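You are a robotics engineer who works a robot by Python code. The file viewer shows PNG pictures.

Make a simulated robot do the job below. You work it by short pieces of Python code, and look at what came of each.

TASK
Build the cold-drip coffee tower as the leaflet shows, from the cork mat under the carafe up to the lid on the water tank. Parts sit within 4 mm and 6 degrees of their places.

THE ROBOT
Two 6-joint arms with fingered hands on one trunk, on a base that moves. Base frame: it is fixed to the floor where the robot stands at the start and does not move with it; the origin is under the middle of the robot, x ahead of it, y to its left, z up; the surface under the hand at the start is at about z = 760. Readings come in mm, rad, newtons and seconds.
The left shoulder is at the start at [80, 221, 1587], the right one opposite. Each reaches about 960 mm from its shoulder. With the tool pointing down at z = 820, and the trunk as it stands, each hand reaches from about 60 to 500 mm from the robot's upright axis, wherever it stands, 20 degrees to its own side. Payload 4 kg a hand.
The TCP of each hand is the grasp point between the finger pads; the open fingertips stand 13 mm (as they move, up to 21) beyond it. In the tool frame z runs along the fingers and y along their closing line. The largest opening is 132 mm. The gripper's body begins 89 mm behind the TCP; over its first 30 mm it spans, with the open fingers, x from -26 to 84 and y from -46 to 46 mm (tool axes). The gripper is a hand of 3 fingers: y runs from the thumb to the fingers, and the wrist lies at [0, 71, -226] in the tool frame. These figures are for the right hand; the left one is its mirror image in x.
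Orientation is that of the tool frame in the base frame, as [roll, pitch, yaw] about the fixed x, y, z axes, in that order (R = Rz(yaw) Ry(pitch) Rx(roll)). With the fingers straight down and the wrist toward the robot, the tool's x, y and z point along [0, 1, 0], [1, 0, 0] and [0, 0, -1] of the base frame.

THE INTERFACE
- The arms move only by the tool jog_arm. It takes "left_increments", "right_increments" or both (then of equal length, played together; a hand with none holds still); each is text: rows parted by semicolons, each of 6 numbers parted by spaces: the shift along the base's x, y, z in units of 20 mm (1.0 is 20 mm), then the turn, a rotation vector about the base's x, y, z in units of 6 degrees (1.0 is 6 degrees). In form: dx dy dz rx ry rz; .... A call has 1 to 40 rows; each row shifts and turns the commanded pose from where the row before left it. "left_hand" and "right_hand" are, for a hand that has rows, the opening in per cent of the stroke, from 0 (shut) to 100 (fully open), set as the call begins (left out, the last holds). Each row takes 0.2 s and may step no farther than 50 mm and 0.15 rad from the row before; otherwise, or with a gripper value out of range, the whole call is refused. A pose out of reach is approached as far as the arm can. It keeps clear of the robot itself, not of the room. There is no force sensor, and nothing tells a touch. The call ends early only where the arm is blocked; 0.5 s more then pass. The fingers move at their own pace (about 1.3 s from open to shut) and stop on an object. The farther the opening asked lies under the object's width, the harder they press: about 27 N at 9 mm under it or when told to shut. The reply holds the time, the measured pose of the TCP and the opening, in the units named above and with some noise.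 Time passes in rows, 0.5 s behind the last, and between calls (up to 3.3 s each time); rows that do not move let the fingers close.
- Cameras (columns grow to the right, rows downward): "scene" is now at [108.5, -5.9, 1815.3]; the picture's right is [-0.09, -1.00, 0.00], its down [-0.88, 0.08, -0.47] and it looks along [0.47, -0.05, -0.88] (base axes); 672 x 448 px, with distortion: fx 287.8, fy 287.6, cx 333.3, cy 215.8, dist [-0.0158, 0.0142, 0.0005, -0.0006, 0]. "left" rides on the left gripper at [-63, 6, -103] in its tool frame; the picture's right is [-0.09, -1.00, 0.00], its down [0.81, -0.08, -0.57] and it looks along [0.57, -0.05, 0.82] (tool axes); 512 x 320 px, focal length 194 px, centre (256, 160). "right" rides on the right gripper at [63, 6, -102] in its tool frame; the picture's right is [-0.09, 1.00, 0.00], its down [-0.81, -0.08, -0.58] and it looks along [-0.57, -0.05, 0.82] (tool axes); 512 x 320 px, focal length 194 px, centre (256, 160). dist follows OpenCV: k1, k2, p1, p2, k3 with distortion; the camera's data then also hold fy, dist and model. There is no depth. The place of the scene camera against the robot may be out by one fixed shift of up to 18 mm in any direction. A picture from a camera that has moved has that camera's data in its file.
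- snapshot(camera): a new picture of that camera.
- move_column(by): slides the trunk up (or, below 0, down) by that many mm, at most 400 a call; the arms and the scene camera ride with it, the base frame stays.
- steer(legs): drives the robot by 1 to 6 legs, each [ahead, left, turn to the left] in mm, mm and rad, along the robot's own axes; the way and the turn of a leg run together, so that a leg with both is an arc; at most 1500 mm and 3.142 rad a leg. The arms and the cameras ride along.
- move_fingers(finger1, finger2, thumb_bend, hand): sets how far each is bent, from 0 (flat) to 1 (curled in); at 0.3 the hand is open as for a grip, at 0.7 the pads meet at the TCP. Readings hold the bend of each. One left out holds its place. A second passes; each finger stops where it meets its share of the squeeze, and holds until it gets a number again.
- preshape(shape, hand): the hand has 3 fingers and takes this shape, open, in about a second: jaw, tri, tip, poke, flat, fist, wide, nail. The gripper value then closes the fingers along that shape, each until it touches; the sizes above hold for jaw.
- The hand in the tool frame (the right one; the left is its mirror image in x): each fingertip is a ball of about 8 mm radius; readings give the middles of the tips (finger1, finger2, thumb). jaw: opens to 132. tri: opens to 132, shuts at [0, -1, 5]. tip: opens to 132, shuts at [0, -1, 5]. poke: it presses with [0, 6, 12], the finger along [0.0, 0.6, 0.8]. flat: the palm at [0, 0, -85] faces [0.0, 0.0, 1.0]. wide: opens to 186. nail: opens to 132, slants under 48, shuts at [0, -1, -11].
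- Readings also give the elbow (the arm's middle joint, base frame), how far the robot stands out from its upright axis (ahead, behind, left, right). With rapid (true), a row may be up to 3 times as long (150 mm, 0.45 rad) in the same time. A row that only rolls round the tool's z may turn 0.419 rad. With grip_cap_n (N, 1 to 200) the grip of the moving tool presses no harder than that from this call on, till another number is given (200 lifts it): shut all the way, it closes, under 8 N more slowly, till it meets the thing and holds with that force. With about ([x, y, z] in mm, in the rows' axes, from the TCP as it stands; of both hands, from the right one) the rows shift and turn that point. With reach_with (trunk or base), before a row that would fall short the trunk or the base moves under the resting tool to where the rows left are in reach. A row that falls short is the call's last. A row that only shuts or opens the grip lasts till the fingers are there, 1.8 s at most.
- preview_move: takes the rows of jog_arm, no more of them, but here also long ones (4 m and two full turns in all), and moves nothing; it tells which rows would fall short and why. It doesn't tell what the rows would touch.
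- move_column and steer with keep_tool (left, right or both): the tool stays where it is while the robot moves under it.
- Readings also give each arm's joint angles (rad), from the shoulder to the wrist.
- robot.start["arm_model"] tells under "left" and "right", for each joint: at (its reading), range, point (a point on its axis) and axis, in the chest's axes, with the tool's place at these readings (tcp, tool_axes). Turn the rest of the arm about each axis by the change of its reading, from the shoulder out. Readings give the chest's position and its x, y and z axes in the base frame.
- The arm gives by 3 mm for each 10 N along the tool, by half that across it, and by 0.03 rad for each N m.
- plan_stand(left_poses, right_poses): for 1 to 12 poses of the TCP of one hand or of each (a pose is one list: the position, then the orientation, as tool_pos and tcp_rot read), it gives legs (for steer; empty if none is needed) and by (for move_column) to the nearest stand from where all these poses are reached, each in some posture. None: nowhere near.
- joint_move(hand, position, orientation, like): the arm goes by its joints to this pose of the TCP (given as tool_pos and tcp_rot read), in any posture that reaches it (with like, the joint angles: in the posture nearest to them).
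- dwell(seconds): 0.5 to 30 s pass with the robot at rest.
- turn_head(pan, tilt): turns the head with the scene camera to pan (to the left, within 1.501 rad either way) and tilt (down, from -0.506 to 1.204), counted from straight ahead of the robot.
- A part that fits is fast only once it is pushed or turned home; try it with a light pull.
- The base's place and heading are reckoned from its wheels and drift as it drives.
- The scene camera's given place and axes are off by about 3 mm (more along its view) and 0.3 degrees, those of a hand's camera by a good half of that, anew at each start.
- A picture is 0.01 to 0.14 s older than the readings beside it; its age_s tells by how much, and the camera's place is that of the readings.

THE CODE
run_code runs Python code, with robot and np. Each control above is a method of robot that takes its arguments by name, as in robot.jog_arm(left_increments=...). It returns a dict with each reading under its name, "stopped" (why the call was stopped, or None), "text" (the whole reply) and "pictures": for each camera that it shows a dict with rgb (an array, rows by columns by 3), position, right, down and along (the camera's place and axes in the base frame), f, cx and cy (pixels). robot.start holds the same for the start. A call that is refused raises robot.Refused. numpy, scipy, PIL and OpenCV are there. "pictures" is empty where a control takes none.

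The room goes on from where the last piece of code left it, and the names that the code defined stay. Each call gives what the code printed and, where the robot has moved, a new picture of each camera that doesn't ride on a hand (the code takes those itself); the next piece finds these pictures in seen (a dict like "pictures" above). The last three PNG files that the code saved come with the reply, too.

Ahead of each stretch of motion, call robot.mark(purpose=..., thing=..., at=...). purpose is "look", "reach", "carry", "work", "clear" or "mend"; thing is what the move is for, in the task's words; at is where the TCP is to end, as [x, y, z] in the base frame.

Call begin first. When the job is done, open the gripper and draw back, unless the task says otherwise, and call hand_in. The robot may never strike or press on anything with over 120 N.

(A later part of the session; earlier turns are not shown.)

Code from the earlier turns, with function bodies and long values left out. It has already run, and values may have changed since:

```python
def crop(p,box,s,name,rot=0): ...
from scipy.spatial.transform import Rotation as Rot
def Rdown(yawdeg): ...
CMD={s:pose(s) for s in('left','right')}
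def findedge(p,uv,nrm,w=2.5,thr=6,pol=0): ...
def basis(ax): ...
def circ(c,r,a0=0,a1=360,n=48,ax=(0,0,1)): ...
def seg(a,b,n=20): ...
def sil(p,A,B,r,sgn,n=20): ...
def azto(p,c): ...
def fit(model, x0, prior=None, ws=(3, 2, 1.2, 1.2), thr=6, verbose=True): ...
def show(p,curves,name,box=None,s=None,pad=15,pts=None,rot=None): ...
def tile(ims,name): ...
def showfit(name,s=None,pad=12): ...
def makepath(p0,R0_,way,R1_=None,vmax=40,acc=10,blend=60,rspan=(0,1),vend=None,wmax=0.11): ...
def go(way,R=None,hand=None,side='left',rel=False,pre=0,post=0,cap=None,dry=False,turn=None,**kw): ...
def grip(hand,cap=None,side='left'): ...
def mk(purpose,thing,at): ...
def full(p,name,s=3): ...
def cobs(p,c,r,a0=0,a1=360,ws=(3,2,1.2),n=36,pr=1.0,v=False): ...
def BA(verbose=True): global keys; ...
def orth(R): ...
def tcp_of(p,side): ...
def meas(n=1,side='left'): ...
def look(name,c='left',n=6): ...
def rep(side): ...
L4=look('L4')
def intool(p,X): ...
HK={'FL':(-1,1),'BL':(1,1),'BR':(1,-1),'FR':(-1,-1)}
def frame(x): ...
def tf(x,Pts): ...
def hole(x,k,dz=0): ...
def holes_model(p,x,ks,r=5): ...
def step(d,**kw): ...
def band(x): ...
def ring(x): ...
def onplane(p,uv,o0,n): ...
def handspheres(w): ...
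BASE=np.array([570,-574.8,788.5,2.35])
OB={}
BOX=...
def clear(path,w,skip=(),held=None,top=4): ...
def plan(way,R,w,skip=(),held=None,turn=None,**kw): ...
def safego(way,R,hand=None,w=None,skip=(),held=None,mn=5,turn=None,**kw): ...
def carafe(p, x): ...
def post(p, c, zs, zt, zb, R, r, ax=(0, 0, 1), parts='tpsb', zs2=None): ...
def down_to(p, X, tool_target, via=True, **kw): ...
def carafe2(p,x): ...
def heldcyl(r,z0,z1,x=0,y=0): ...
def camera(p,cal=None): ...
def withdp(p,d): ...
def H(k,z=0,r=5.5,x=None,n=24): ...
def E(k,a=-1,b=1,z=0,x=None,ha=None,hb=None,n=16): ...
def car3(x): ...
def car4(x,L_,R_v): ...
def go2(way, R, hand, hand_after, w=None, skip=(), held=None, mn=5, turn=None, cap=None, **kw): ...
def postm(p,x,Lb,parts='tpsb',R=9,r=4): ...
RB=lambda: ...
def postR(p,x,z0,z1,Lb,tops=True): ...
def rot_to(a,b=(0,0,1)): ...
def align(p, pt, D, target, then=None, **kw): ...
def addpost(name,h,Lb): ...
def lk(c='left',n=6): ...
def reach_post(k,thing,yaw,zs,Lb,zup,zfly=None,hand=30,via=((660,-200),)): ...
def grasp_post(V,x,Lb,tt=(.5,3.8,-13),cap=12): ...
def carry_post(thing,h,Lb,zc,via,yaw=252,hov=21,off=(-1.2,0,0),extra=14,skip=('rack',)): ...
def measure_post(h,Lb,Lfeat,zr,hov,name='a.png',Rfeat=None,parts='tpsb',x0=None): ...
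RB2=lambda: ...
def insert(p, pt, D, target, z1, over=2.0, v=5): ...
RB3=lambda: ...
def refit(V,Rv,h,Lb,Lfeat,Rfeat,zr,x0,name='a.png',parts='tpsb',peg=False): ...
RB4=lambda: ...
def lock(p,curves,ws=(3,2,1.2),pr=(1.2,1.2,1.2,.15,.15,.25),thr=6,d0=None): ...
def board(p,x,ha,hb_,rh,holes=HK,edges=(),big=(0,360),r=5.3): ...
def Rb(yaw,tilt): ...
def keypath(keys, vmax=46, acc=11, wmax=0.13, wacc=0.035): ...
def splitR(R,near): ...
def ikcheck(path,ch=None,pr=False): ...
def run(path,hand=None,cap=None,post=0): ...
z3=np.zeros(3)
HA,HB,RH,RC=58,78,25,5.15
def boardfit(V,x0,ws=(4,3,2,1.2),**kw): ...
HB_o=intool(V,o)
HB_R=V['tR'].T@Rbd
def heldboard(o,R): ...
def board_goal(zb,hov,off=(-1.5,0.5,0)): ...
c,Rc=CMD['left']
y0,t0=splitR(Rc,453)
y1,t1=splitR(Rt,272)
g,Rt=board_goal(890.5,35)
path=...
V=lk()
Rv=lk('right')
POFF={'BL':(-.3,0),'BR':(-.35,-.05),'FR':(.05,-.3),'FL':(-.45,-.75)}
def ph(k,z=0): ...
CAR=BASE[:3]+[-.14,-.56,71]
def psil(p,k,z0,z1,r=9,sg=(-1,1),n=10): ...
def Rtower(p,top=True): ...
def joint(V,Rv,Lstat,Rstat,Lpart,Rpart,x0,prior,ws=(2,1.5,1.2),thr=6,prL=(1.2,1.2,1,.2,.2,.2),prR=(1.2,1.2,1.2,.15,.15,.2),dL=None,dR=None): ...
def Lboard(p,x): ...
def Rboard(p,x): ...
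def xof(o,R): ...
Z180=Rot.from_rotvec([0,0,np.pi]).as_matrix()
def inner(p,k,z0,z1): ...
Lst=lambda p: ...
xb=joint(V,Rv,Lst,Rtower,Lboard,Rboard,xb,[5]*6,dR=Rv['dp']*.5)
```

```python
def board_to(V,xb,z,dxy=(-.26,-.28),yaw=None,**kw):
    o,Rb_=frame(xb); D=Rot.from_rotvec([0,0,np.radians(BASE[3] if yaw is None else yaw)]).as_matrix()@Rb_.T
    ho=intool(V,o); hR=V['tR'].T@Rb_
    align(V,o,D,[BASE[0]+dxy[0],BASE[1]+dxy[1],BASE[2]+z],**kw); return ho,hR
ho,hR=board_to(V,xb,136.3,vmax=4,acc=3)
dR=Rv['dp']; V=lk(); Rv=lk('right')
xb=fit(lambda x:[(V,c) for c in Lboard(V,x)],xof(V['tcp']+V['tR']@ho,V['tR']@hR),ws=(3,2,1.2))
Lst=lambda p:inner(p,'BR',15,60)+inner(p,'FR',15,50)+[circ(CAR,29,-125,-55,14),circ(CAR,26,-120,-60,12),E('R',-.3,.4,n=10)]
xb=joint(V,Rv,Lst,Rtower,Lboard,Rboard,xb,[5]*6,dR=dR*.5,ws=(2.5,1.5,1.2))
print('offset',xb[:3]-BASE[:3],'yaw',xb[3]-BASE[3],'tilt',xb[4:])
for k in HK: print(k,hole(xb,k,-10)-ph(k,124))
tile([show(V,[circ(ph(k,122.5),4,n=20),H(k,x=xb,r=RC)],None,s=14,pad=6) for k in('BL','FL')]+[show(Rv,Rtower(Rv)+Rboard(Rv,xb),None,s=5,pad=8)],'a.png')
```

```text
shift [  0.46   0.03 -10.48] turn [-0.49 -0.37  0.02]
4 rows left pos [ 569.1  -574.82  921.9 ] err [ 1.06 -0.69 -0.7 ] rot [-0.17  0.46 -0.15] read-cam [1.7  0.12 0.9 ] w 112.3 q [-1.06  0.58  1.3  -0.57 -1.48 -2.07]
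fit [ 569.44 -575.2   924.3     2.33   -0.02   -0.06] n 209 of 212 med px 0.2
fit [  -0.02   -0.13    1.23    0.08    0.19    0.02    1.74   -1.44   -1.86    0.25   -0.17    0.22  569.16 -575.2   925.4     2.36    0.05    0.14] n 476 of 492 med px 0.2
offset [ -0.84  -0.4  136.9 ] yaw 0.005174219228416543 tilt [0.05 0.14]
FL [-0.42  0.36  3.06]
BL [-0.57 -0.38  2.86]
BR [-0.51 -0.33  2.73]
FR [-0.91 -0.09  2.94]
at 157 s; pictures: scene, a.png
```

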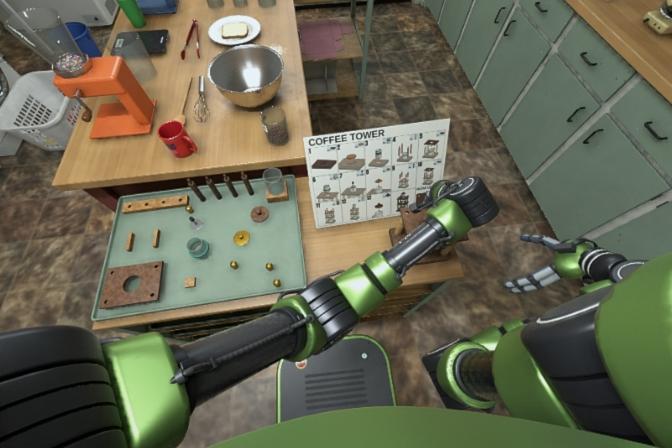

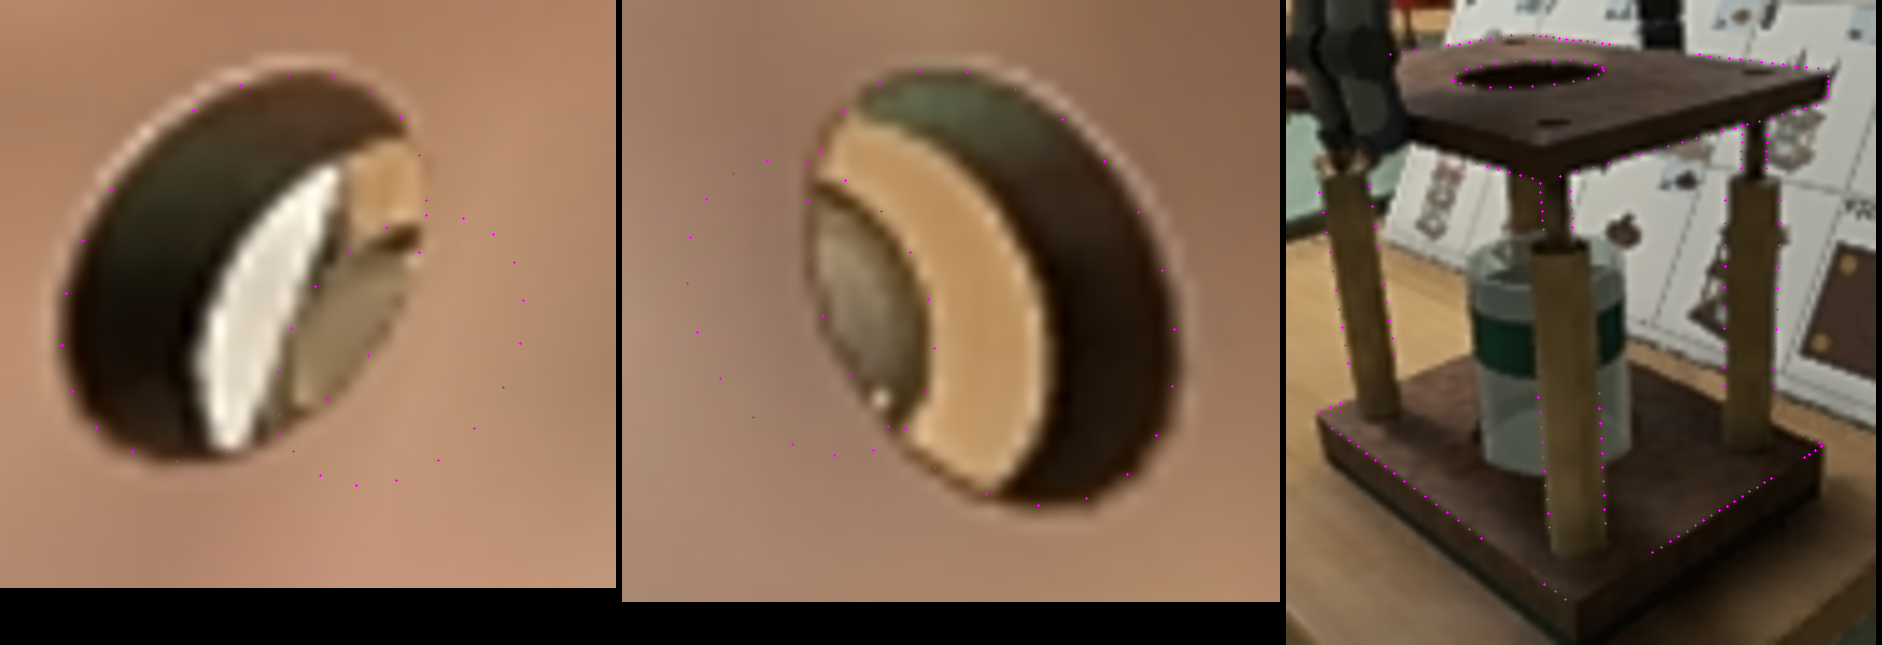

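```python
c=CMD['left'][0]
go([c+[.55,.1,-1.5],c+[.55,.1,-10]],rel=True,vmax=3,acc=2,blend=.5)
V=lk(); Rv=lk('right'); xb2_=fit(lambda x:[(V,c) for c in Lboard(V,x)],xof(V['tcp']+V['tR']@ho,V['tR']@hR),ws=(3,2,1.2)); print(intool(V,xb2_[:3]),ho)
tile([show(V,[H(k,x=xb2_,r=RC)],None,s=10,pad=6) for k in('BL','FL','BR','FR')]+[show(Rv,[],None,box=(185,120,325,265),s=5)],'a.png')
```

```text
5 rows left pos [ 571.23 -575.46  912.05] err [ 2.64 -1.42 -0.55] rot [-0.12  0.44 -0.23] read-cam [ 0.77  1.16 -0.35] w 112.3 q [-1.06  0.57  1.28 -0.57 -1.46 -2.06]
fit [ 571.55 -575.8   914.39    2.22   -0.04   -0.13] n 208 of 212 med px 0.2
[ 0.55 -0.29 -2.3 ] [ 0.6  -0.24 -2.39]
at 158 s; pictures: scene, a.png
```

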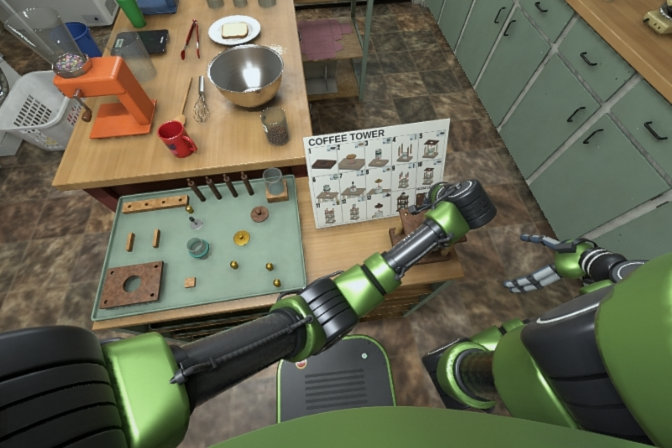

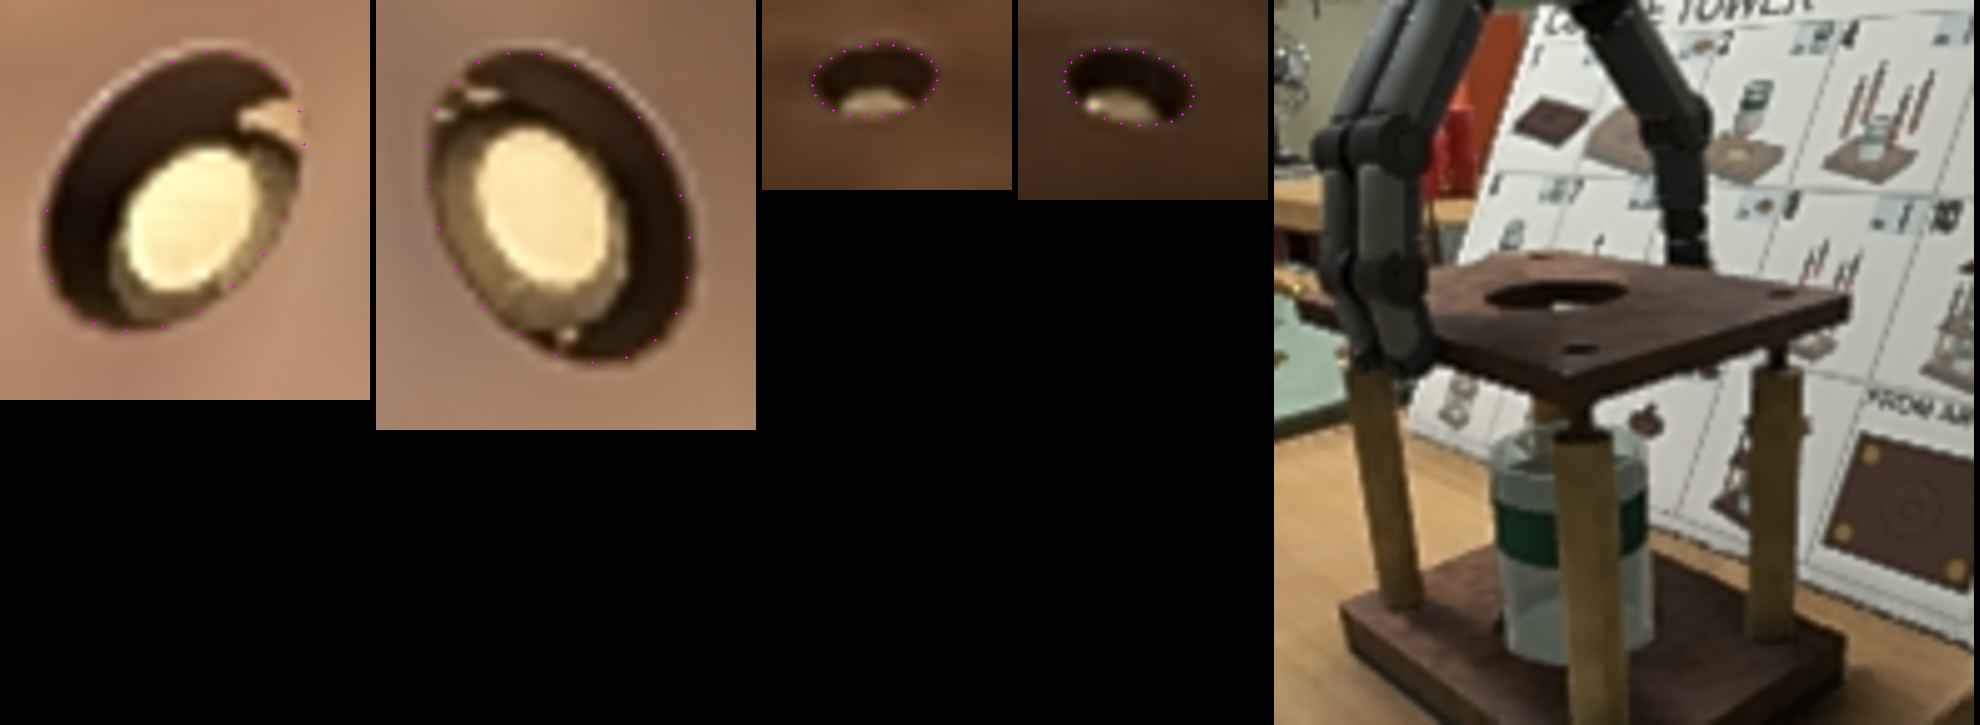

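```python
step([0,0,-16.5],vmax=6,acc=3)
V=lk(); x_=fit(lambda x:[(V,c) for c in Lboard(V,x)[4:]],xof(V['tcp']+V['tR']@ho,V['tR']@hR),ws=(3,2,1.2),prior=[3,3,3,1,1,1]); print(intool(V,x_[:3]),ho)
mk('clear','middle shelf',CMD['left'][0]); grip(100)
V=lk(); Rv=lk('right')
Lb2=lambda p,x:Lboard(p,x)[4:]
xb=fit(lambda x:[(V,c) for c in Lb2(V,x)],x_,ws=(3,2,1.2),prior=[3,3,3,1,1,1])
Lst=lambda p:inner(p,'BR',15,40)+inner(p,'FR',15,35)+[circ(CAR,29,-125,-55,14),circ(CAR,26,-120,-60,12),E('R',-.3,.4,n=10)]
Rt0=lambda p:Rtower(p,False)
xb=joint(V,Rv,Lst,Rt0,Lb2,Rboard,xb,[5]*6,dR=dR*.5,ws=(2.5,1.5,1.2)); print('offset',xb[:3]-BASE[:3],'yaw',xb[3]-BASE[3],'tilt',xb[4:])
tile([show(V,Lb2(V,xb)+Lst(V),None,s=3,pad=10),show(Rv,Rt0(Rv)+Rboard(Rv,xb),None,s=6,pad=12)],'a.png')
```

```text
5 rows left pos [ 570.19 -575.64  897.17] err [ 1.59 -1.6   1.07] rot [-0.13  0.33 -0.09] read-cam [ 0.11  1.64 -0.07] w 112.2 q [-1.06  0.56  1.25 -0.57 -1.42 -2.04]
fit [ 570.56 -576.3   899.6     2.35    0.12   -0.07] n 112 of 116 med px 0.16
[ 0.87 -0.32 -2.37] [ 0.6  -0.24 -2.39]
left pos [ 571.6  -575.96  896.1 ] err [ 3.01 -1.92 -0.  ] rot [-0.25  0.49 -0.18] read-cam [-1.    1.26 -1.  ] w 132.0 q [-1.06  0.56  1.25 -0.58 -1.42 -2.03]
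[[-11.6, 73.6, 5.0], [11.8, 73.3, 5.3], [-0.1, -75.0, 3.4]]
fit [ 571.89 -576.75  900.5     2.27   -0.08   -0.05] n 109 of 116 med px 0.17
fit [  -2.24    2.68   -0.42   -0.53    0.03    0.02    0.73   -0.94   -0.68    0.07   -0.18    0.1   569.64 -574.91  900.77    2.29   -0.6    -0.  ] n 344 of 372 med px 0.18
offset [ -0.36  -0.11 112.27] yaw -0.05788756768666792 tilt [-0.6 -0. ]
at 161 s; pictures: scene, a.png
```

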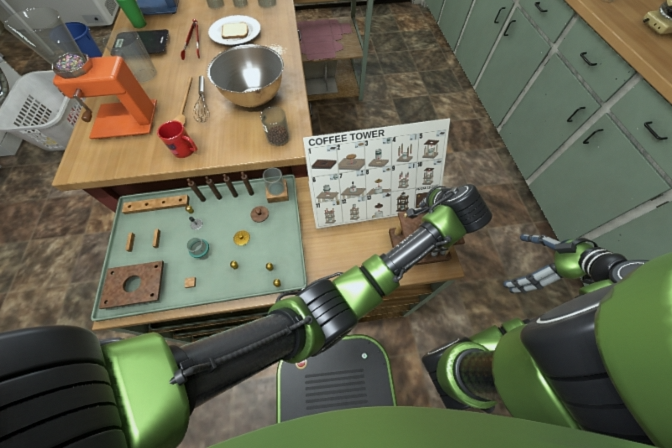

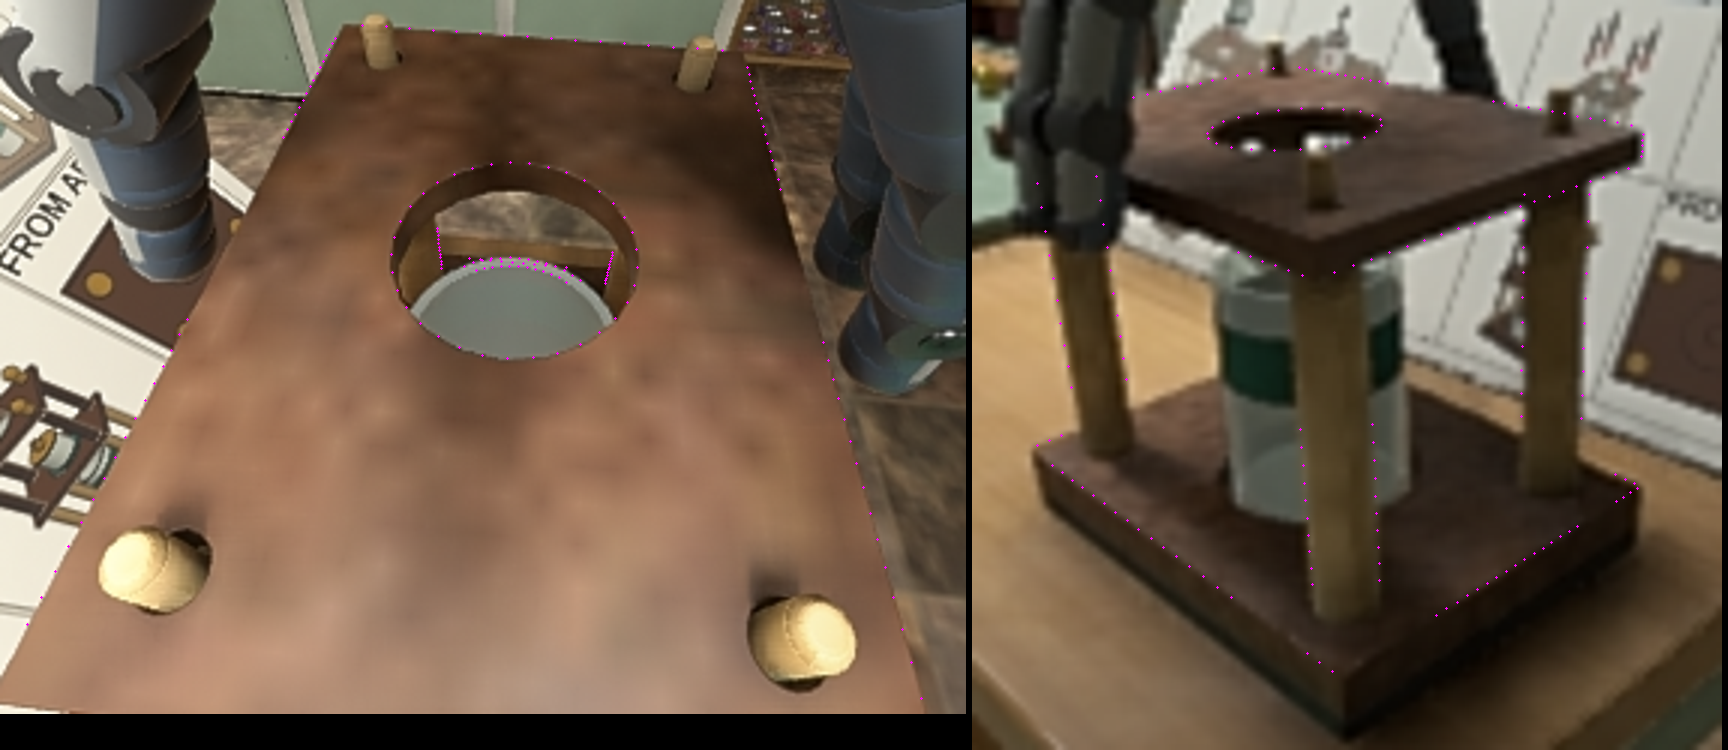

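```python
MID=np.array([569.7,-575.0,900.5,2.32])
def Em(k,a,b,z=0,n=16,x=None): return E(k,a,b,z=z,x=MID if x is None else x,ha=HA,hb=HB,n=n)
lock(V,[Em('F',-.9,-.3),Em('F',.2,.9),Em('B',-.9,-.35),Em('B',.3,.9),Em('R',-.5,.5),tf(MID,circ([0,0,0],RH))],ws=(3,2,1.2),pr=(2,2,1.5,.3,.3,.3))
def pegm(p,x,z0,near):
    c=np.array([x[0],x[1],z0]); a=azto(p,c); up=np.array([0,0,1.])
    out=[(p,sil(p,c+up*2,c+up*(x[2]-2.5),4,s_,8)) for s_ in(-1,1)]
    out+=[(p,circ(c+up*(x[2]-1.5),3.9,a+110,a+250,12))]
    return out
PEG={}; ims=[]
for k in HK:
    hh=hole(MID,k); x=fit(lambda x:pegm(V,x,MID[2],k[1]=='L'),[hh[0],hh[1],12],prior=[1.5,1.5,.3],ws=(2.5,1.5,1.2)); PEG[k]=np.array([x[0],x[1],MID[2]]); print(k,PEG[k]-hh,'vs post',PEG[k][:2]-ph(k)[:2])
    ims.append(show(V,[m[1] for m in fit.last[0]]+[H(k,x=MID,r=RC)],None,s=9,pad=5))
tile(ims,'b.png')
BOX['mid']=([*MID[:2],895.5,MID[3]],[58,78,5])
c,Rc=CMD['left']; y0,t0=splitR(Rc,272)
path=keypath([(c,y0,t0),([c[0],c[1]+2,932],y0,t0),([580,-330,950],288,z3),([613,80,895],338,z3),([615,103,848],342,z3)])
ikcheck(path); print(min(clear(path[:6],132,skip=('mid',)),clear(path[3:],75)))
```

```text
fit [-2.23  1.57  0.11  0.08  0.02  0.05] n 121 of 128 med px 0.16
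fit [ 525.2  -514.66   12.09] n 28 of 28 med px 0.12
FL [-0.02  0.09  0.  ] vs post [0.16 0.66]
fit [ 609.27 -510.49   12.  ] n 28 of 28 med px 0.19
BL [0.11 0.86 0.  ] vs post [0.14 0.64]
fit [ 614.98 -635.39   11.94] n 28 of 28 med px 0.3
BR [ 0.8  -0.14  0.  ] vs post [ 0.82 -0.31]
fit [ 530.03 -639.37   12.  ] n 27 of 28 med px 0.11
FR [-0.21 -0.72  0.  ] vs post [-0.6 -0.6]
rows 23 max err 0.0 at 6 min j4 1.26 min j6 -1.77 j7 -2.35..-2.04 max dq 0.12
clear [('pFL', 28.4, 5), ('pBL', 32.9, 5), ('pFR', 43.4, 0), ('carafe', 45.4, 0)]
clear [('pFL', 16.6, 2), ('pBL', 19.0, 2), ('cup', 19.4, 20), ('mid', 20.0, 0)]
16.6
at 161 s; pictures: b.png
```

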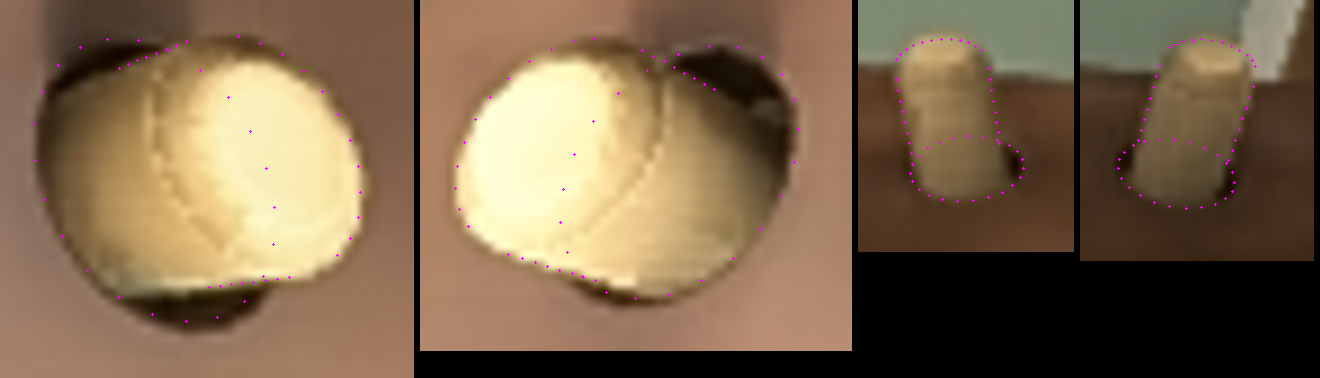

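```python
assert clear(path[2:],132)>8
mk('reach','filter cup',[615,103,816]); run(path)
V=lk(); 
def cup(p,x,ax=(0,0,1),rim=True): # x: rim centre, R, ring top below rim, ring R
    ax=np.array(ax,float); ax/=np.linalg.norm(ax); t=np.array(x[:3]); a=azto(p,t); rt=t-ax*x[4]
    return ([(p,circ(t,x[3],a+80,a+280,30,ax)),(p,circ(t,x[3]-3,a+75,a+285,24,ax))] if rim else [])+[(p,circ(rt-ax*4,x[5],a-60,a+60,20,ax)),(p,circ(rt,x[5],a-65,a+65,20,ax)),(p,circ(rt,x[5],a+85,a+115,6,ax)),(p,circ(rt,x[5],a-115,a-85,6,ax))]
xcp=fit(lambda x:cup(V,x[:6])+cup(withdp(L4,[x[6],x[7],x[8],0,0,0]),x[:6]),[615,103.5,824.5,23.7,31.5,30,0,0,0],prior=[4,4,3,2,3,2,.8,.8,.8],ws=(3,2,1.2)); showfit('a.png'); print(intool(V,xcp[:3]))
```

```text
clear [('mid', 12.7, 0), ('pFL', 28.0, 4), ('pBL', 32.9, 3), ('cup', 44.5, 21)]
23 rows left pos [616.5  101.59 845.9 ] err [ 1.5  -1.41 -2.1 ] rot [-0.21  0.23 -0.19] read-cam [1.6  0.61 0.3 ] w 132.0 q [ 0.24  0.03  1.87 -0.58 -1.5  -2.2 ]
fit [615.3  103.63 826.83  23.61  30.69  29.56   1.85  -0.56   0.55] n 193 of 212 med px 0.16
[-1.72 -1.65 19.07]
at 166 s; pictures: scene, a.png
```

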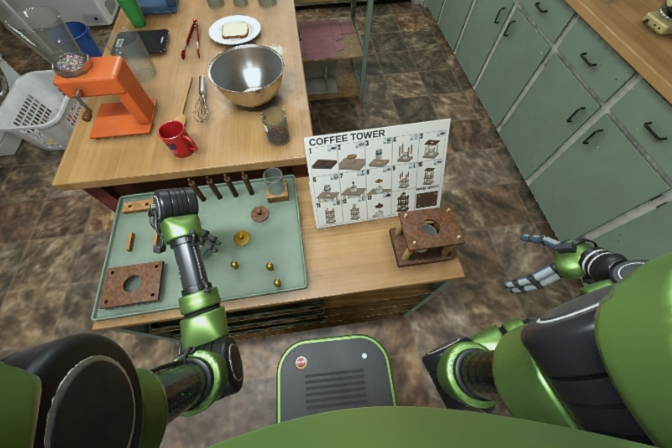

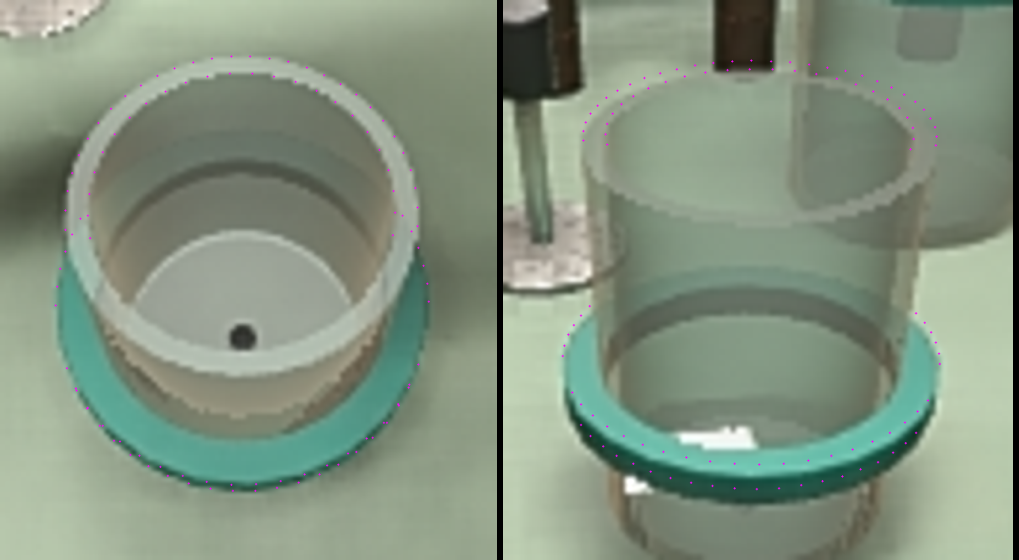

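```python
def cup(p,t,R_,dz,Rr,th,ax=(0,0,1),rim=True,bot=None):
    ax=np.array(ax,float); ax/=np.linalg.norm(ax); t=np.array(t); a=azto(p,t); rt=t-ax*dz
    out=([(p,circ(t,R_,a+80,a+280,30,ax)),(p,circ(t,R_-3,a+75,a+285,24,ax))] if rim else [])+[(p,circ(rt-ax*th,Rr,a-55,a+55,20,ax)),(p,circ(rt,Rr,a-55,a+55,20,ax)),(p,circ(rt,Rr,a+88,a+112,6,ax)),(p,circ(rt,Rr,a-112,a-88,6,ax))]
    if bot: out.append((p,circ(t-ax*bot,R_,a-45,a+45,12,ax)))
    return out
x4=fit(lambda x:cup(L4,x[:3],x[3],x[4],30,x[5],bot=x[6]),[615,104,825,24,32,4.5,58],prior=[3,3,3,2,3,1,3],ws=(2,1.5,1.2)); showfit('b.png')
xv=fit(lambda x:cup(V,x[:3],x[3],x4[4],30,x4[5]),[616,103.5,825,x4[3]],prior=[4,4,4,.2],ws=(3,2,1.2)); showfit('a.png'); print(intool(V,xv[:3]))
```

```text
fit [616.06 103.6  825.24  24.03  31.07   4.79  60.55] n 99 of 118 med px 0.11
fit [616.52 103.38 824.57  23.98] n 102 of 106 med px 0.18
[-0.48 -1.81 21.32]
at 166 s; pictures: b.png, a.png
```

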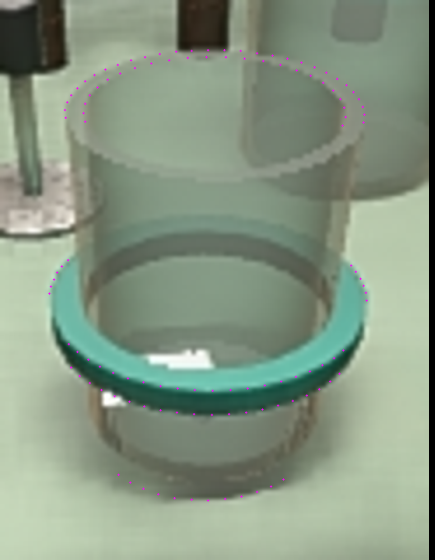

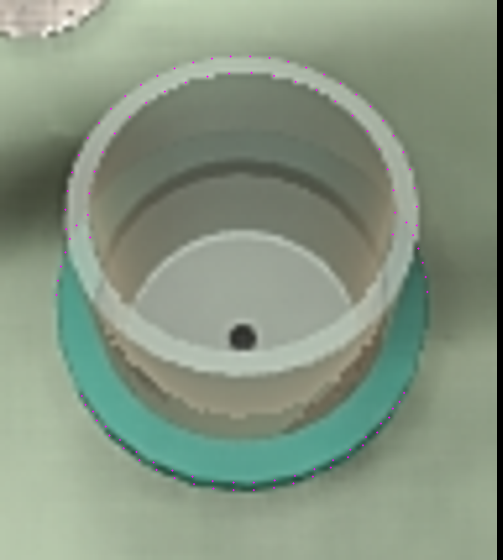

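```python
down_to(V,xv[:3],[.3,.6,-9],hand=52,vmax=12)
grip(20,cap=12)
V=lk(); x=fit(lambda x:cup(V,x[:3],24,31,30,5,ax=(x[3]/50,x[4]/50,1))[:4],[*(V['tcp']+V['tR']@[0,.6,-9.5]),0,0],prior=[3,3,3,2,2],ws=(3,2,1.2)); ax=np.array([x[3]/50,x[4]/50,1])
HELD={'top':intool(V,x[:3]),'ax':ax/np.linalg.norm(ax)@V['tR']}; print(HELD); show(V,[m[1] for m in fit.last[0]],'a.png',pad=40,s=5)
```

```text
d [ -0.11   2.43 -30.33]
5 rows left pos [615.7  103.93 817.02] err [ 0.81 -1.5  -0.65] rot [-0.2   0.22 -0.27] read-cam [ 1.1   1.37 -0.72] w 65.1 q [ 0.25  0.02  1.79 -0.58 -1.42 -2.16]
left pos [615.8  104.01 817.02] err [ 0.91 -1.41 -0.65] rot [-0.2   0.22 -0.27] read-cam [ 1.    1.39 -0.72] w 40.8 q [ 0.25  0.02  1.79 -0.58 -1.42 -2.16]
[[-12.2, 28.7, 4.7], [11.7, 28.1, 5.5], [-0.4, -27.0, 3.3]]
fit [615.02 102.93 826.27  -2.08  -1.3 ] n 82 of 94 med px 0.14
{'top': array([-0.43,  1.32, -9.25]), 'ax': array([-0.03,  0.04, -1.  ])}
at 169 s; pictures: scene, a.png
```

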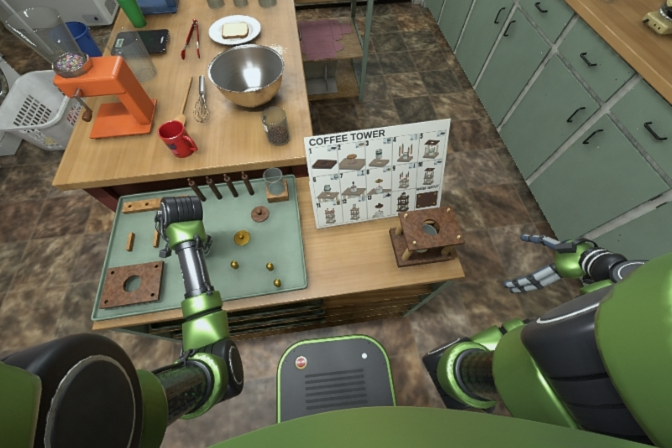

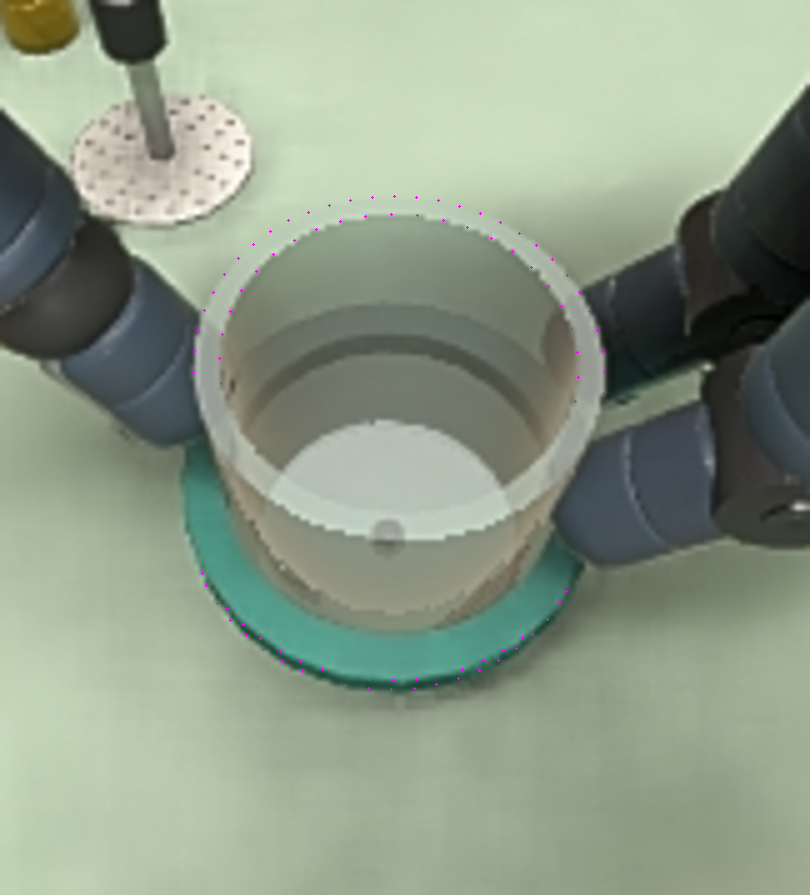

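```python
OB.pop('cup')
def goal_for(ptool,axtool,target,yaw,off=(-1.5,.8,0)):
    R=Rdown(yaw); R=rot_to(R@axtool)@R; g=np.array(target)-R@ptool+np.array(off); return g,*splitR(R,yaw)
axn=np.array([-.01,.04,-1.]); axn/=np.linalg.norm(axn)
g,y1,t1=goal_for(HELD['top']-axn*60,axn,[*MID[:2],MID[2]+8],268)
c,Rc=CMD['left']; y0,t0=splitR(Rc,342)
path=keypath([(c,y0,t0),([c[0],c[1]-2,860],y0-1,t0),([595,-200,965],305,t1),([g[0],g[1]+25,988],y1+2,t1),(g,y1,t1)],vmax=44,acc=10)
ikcheck(path); assert clear(path,42,held=heldcyl(25,-9,52))>4
mk('carry','filter cup',g-[0,0,32]); run(path)
V=lk(); Rv=lk('right'); tile([show(V,[],None,box=(100,40,412,300),s=3),show(Rv,[],None,box=(185,130,325,260),s=6)],'a.png')
```

```text
rows 24 max err 0.0 at 8 min j4 1.27 min j6 -1.88 j7 -2.34..-2.17 max dq 0.11
clear [('mid', 5.8, 24), ('pBL', 26.0, 19), ('pFL', 28.7, 19), ('pFR', 44.6, 24)]
24 rows left pos [ 569.14 -575.77  957.72] err [ 0.01 -1.21 -1.48] rot [-0.27  0.4  -0.32] read-cam [ 1.06  0.87 -0.12] w 41.2 q [-1.06  0.65  1.28 -0.55 -1.57 -2.22]
at 175 s; pictures: scene, a.png
```

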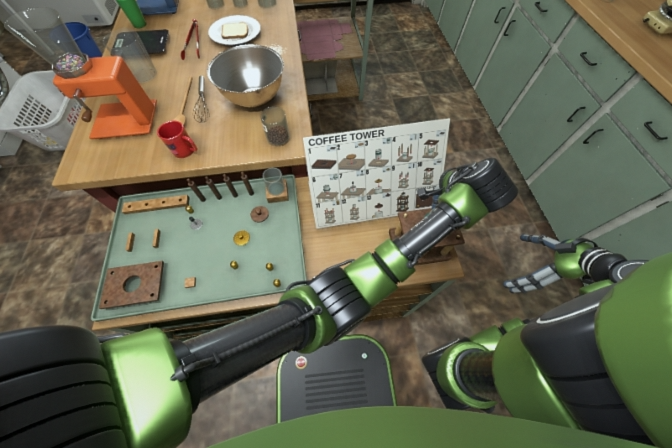

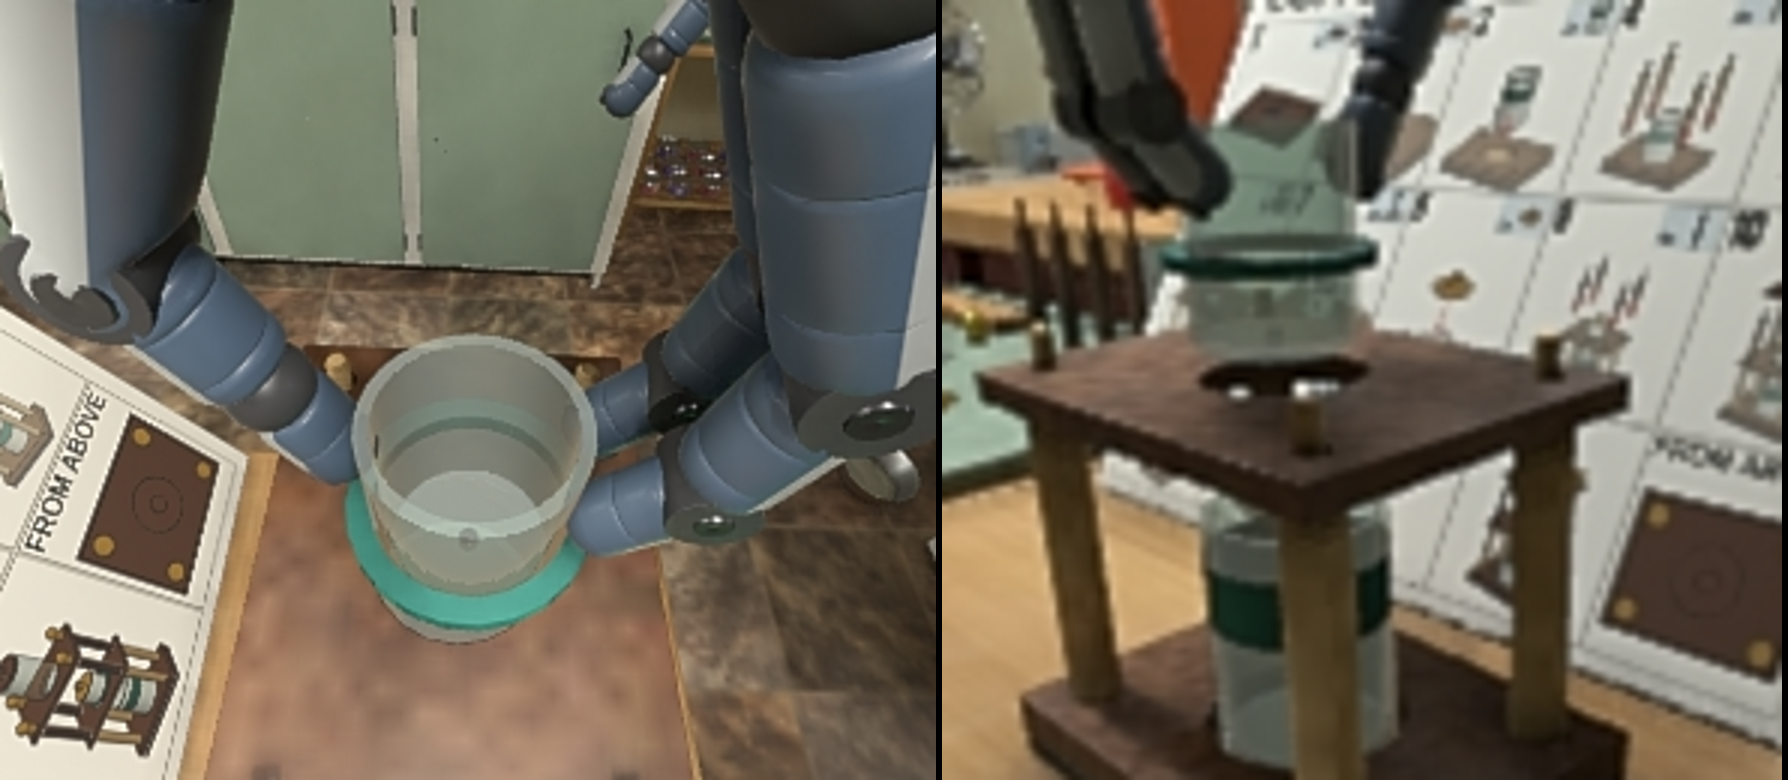

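```python
def pegc(p,k,PG=None,near=True):
    c=(PG or PEG)[k]; return [m[1] for m in pegm(p,[c[0],c[1],12],c[2],near)]
def Rmid(p,x=None):
    x=MID if x is None else x
    e=lambda k,a,b,z=0,n=10:Em(k,a,b,z,n,x)
    return [e('R',-.4,.4,-10),e('R',-.9,.9),e('F',-.9,.9),e('B',-.55,-.05),e('L',-.5,-.15,n=6),tf(x,seg([HA,-HB,-2],[HA,-HB,-8],4)),tf(x,seg([-HA,HB,-2],[-HA,HB,-8],4))]+[sil(p,PEG[k]+[0,0,6],PEG[k]+[0,0,10],4,s_,4) for k in('BR','FL') for s_ in(-1,1)]
Lmid=lambda p:[Em('F',.1,.9),Em('B',-.1,.9),Em('R',.62,.9,n=5),Em('R',-.9,-.62,n=5)]+pegc(p,'FL')+pegc(p,'BL')+pegc(p,'BR')[2:]+pegc(p,'FR')[2:]
def Lcup(p,x): return [m[1] for m in cup(p,x[:3],24,31,30,5,ax=(x[3]/50,x[4]/50,1))[:4]]
def Rcup(p,x):
    ax=np.array([x[3]/50,x[4]/50,1]); ax/=np.linalg.norm(ax); t=np.array(x[:3]); a=azto(p,t)
    return [circ(t-ax*36,30,a-70,a+70,16,ax),circ(t-ax*31,30,a-70,a+70,16,ax),circ(t-ax*x[5],24,a-60,a+60,14,ax)]+[sil(p,t-ax*35,t-ax*32,30,s_,3) for s_ in(-1,1)]
lock(V,Lmid(V),ws=(4,3,2,1.2),pr=(1.5,1.5,1,.2,.2,.2)); lock(Rv,Rmid(Rv)+Rt0(Rv),ws=(2,1.5,1.2))
a_=V['tR']@axn; x=fit(lambda x:[(V,c) for c in Lcup(V,x)],[*(V['tcp']+V['tR']@HELD['top']),a_[0]*50,a_[1]*50],prior=[3,3,3,2,2],ws=(3,2,1.2))
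x=joint(V,Rv,Lmid,lambda p:Rmid(p)+Rt0(p),Lcup,Rcup,[*x,60],[3,3,3,2,2,2],dL=V['dp'],dR=Rv['dp'],ws=(1.5,1.2))
ax=np.array([x[3]/50,x[4]/50,1]); foot=x[:3]-ax*x[5]; print('foot',foot-MID[:3],'lean',np.degrees(ax[:2]),'tool',intool(V,x[:3]),ax@V['tR'])
tile([show(V,Lmid(V)+Lcup(V,x)+[tf(MID,circ([0,0,0],RH,40,140,16)),circ(foot,24,40,140,16)],None,s=3,pad=10),show(Rv,Rmid(Rv)+Rcup(Rv,x)+[tf(MID,circ([0,0,0],RH))],None,s=8,pad=10)],'a.png')
```

```text
fit [-0.44  1.6   0.54 -0.33 -0.12 -0.03] n 117 of 122 med px 0.24
fit [ 1.01 -0.65 -0.46  0.02 -0.1   0.06] n 166 of 175 med px 0.17
fit [ 568.48 -574.67  967.83    0.98    1.06] n 93 of 94 med px 0.13
fit [  -0.23    1.74    0.54   -0.38   -0.05   -0.02    1.     -0.83   -0.59    0.03   -0.14    0.09  568.57 -575.23  967.65    1.11    0.08   57.82] n 427 of 443 med px 0.18
foot [-2.41 -0.32  9.33] lean [1.27 0.09] tool [ 0.53  0.8  -8.94] [-0.    0.02 -1.  ]
at 175 s; pictures: a.png
```

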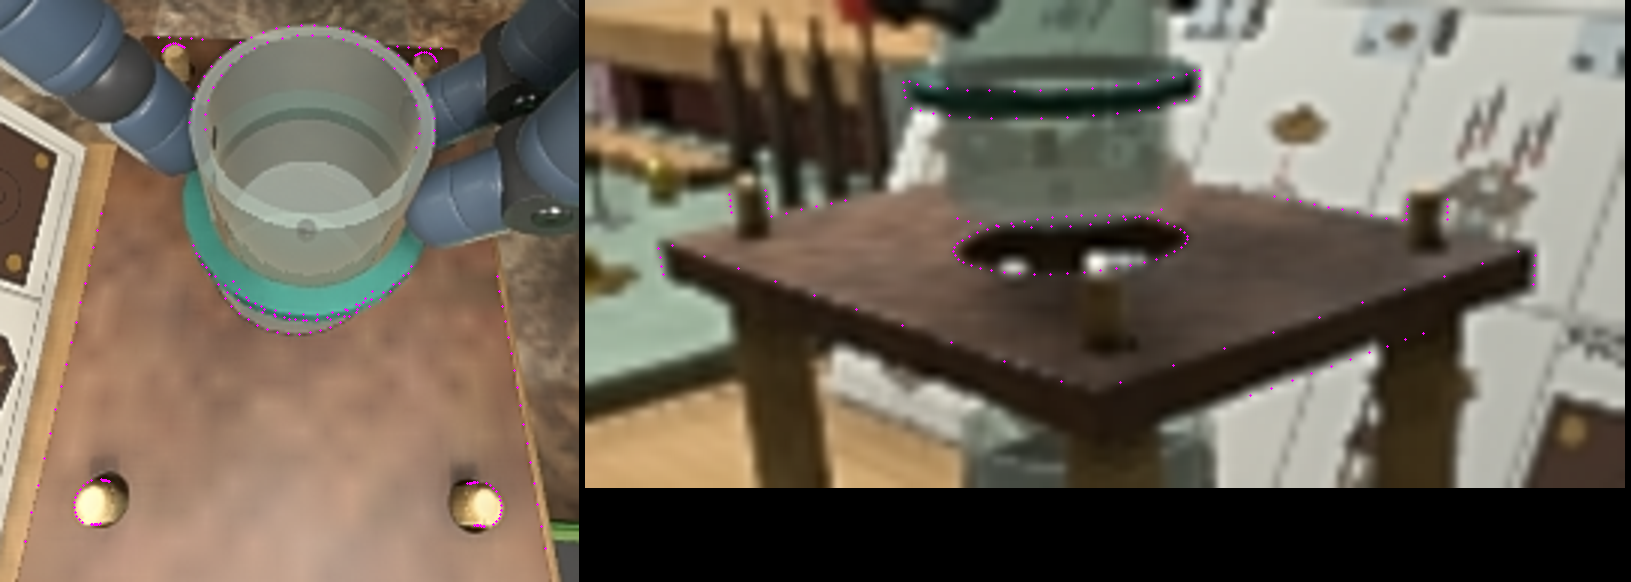

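```python
HELD={'top':intool(V,x[:3]),'ax':ax/np.linalg.norm(ax)@V['tR']}
align(V,foot,rot_to(ax),MID[:3]+[0,0,3],vmax=3,acc=3)
def meas_cup(pr=False):
    V=lk(); Rv=lk('right')
    lock(V,Lmid(V),ws=(4,3,2,1.2),pr=(1.5,1.5,1,.2,.2,.2)); lock(Rv,Rmid(Rv)+Rt0(Rv),ws=(2,1.5,1.2))
    a_=V['tR']@HELD['ax']; x=[*(V['tcp']+V['tR']@HELD['top']),a_[0]*50,a_[1]*50]
    x=joint(V,Rv,Lmid,lambda p:Rmid(p)+Rt0(p),Lcup,Rcup if not pr else (lambda p,x:Rcup(p,x)[1:2]+Rcup(p,x)[3:]),[*x,58],[3,3,3,2,2,.3],dL=V['dp'],dR=Rv['dp'],ws=(2,1.5,1.2))
    ax=np.array([x[3]/50,x[4]/50,1]); foot=x[:3]-ax*x[5]; print('foot',foot-MID[:3],'rim',x[:3]-MID[:3],'lean',np.degrees(ax[:2]),'tool',intool(V,x[:3]),ax@V['tR'])
    tile([show(V,Lmid(V)+Lcup(V,x)+[circ(x[:3]-ax*55,2.5,n=8)],None,s=3,pad=10),show(Rv,Rmid(Rv)+Rcup(Rv,x)+[tf(MID,circ([0,0,0],RH))],None,s=8,pad=10)],'a.png')
    return V,Rv,x,foot,ax
V,Rv,x,foot,ax=meas_cup()
```

```text
shift [ 1.33  0.24 -6.3 ] turn [ 0.09 -1.27  0.  ]
3 rows left pos [ 572.05 -573.69  951.37] err [ 1.59  0.64 -1.53] rot [-0.03  0.36 -0.47] read-cam [ 1.65 -1.01  0.13] w 41.2 q [-1.07  0.65  1.27 -0.57 -1.54 -2.21]
fit [-0.95 -0.83  0.57 -0.02 -0.04  0.17] n 115 of 122 med px 0.27
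fit [ 0.86 -0.74 -0.34  0.01 -0.11  0.05] n 165 of 175 med px 0.17
fit [  -0.8    -0.81    0.6    -0.03    0.01    0.17    0.78   -0.98   -0.52    0.03   -0.16    0.08  570.86 -574.86  961.11    0.12    0.1    57.75] n 423 of 443 med px 0.2
foot [1.03 0.02 2.87] rim [ 1.16  0.14 60.61] lean [0.13 0.12] tool [ 0.23  0.76 -9.1 ] [-0.01  0.02 -1.  ]
at 176 s; pictures: scene, a.png
```

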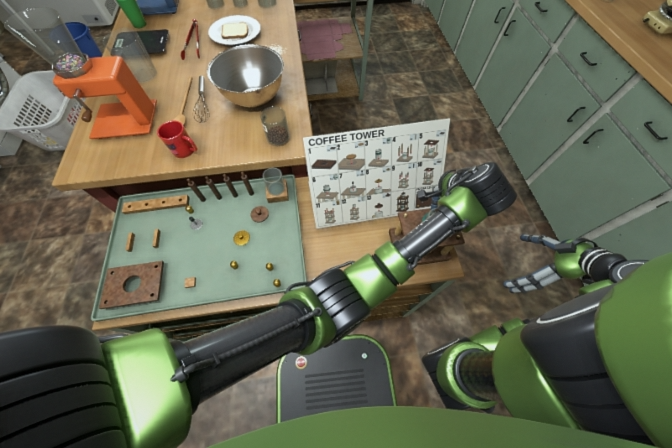

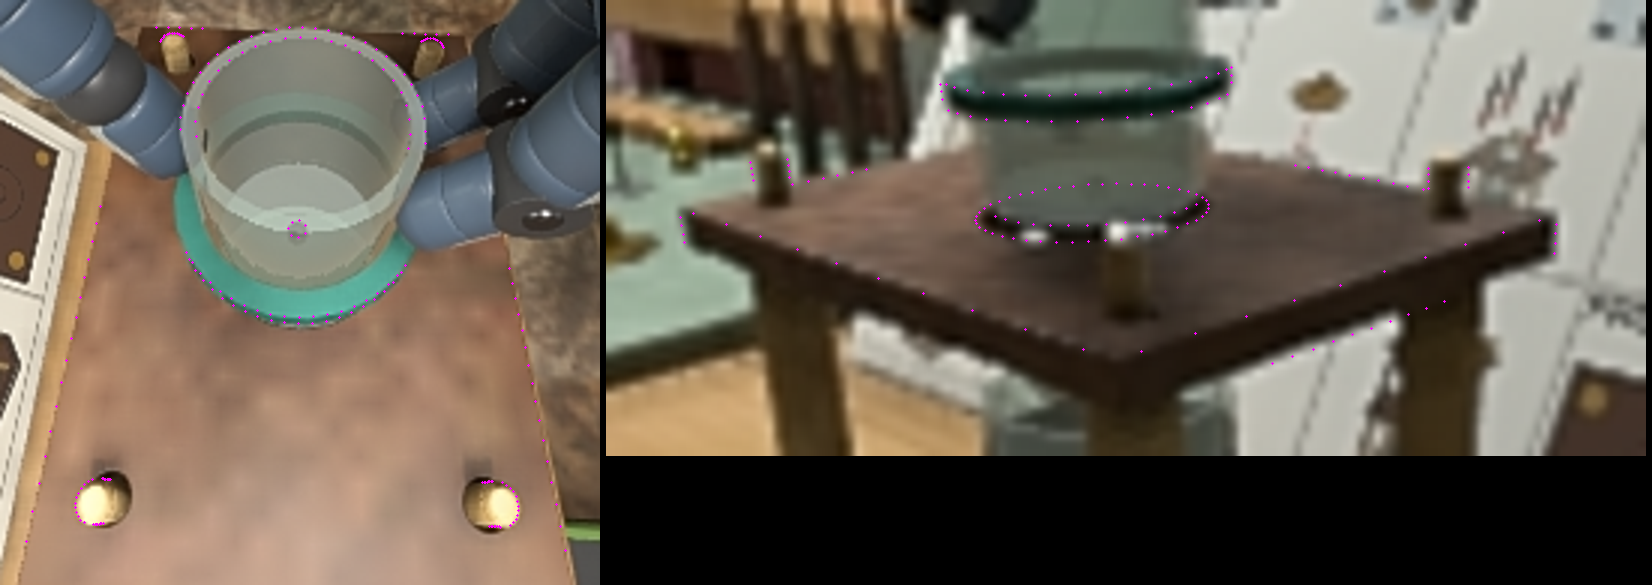

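```python
c=CMD['left'][0]
go([c+[-.9,0,-1],c+[-.9,0,-9]],rel=True,vmax=3,acc=2,blend=.5)
V,Rv,x,foot,ax=meas_cup(True)
assert abs(intool(V,x[:3])[2]-HELD['top'][2])<1 and foot[2]-MID[2]<-4
step([0,0,MID[2]+36-x[2]-1.2],vmax=6,acc=3)
V,Rv,x,foot,ax=meas_cup(True)
```

```text
5 rows left pos [ 571.21 -575.13  941.57] err [ 1.65 -0.8  -2.33] rot [ 0.06  0.25 -0.42] read-cam [0.59 1.93 1.23] w 41.2 q [-1.07  0.64  1.26 -0.57 -1.52 -2.2 ]
fit [ 0.56  1.64  1.34 -0.43  0.51  0.15] n 120 of 122 med px 0.19
fit [ 0.61 -0.47 -0.33 -0.01 -0.13  0.02] n 164 of 175 med px 0.18
fit [   0.56    1.68    1.28   -0.45    0.52    0.16    0.66   -0.66   -0.26   -0.     -0.13    0.04  570.37 -575.32  952.07    0.14   -0.95   58.  ] n 399 of 413 med px 0.18
foot [ 0.51  0.78 -6.43] rim [ 0.67 -0.32 51.57] lean [ 0.16 -1.08] tool [ 1.05  0.87 -8.73] [ 0.01  0.03 -1.  ]
5 rows left pos [ 570.17 -575.86  926.45] err [ 0.61 -1.53 -0.67] rot [-0.01  0.21 -0.34] read-cam [1.43 0.36 1.75] w 40.3 q [-1.07  0.63  1.23 -0.57 -1.49 -2.18]
fit [ 0.01  1.71  1.62 -0.17  0.16 -0.01] n 115 of 122 med px 0.2
fit [ 0.97 -0.56 -0.45  0.01 -0.09  0.04] n 164 of 175 med px 0.18
fit [   0.07    1.68    1.64   -0.16    0.19   -0.01    1.14   -0.75   -0.5     0.01   -0.11    0.1   570.32 -574.94  937.29    0.79    0.36   58.  ] n 394 of 413 med px 0.19
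foot [ -0.29  -0.36 -21.21] rim [ 0.62  0.06 36.79] lean [0.9  0.41] tool [ 0.37 -0.23 -9.03] [-0.02  0.01 -1.  ]
at 179 s; pictures: scene, a.png
```

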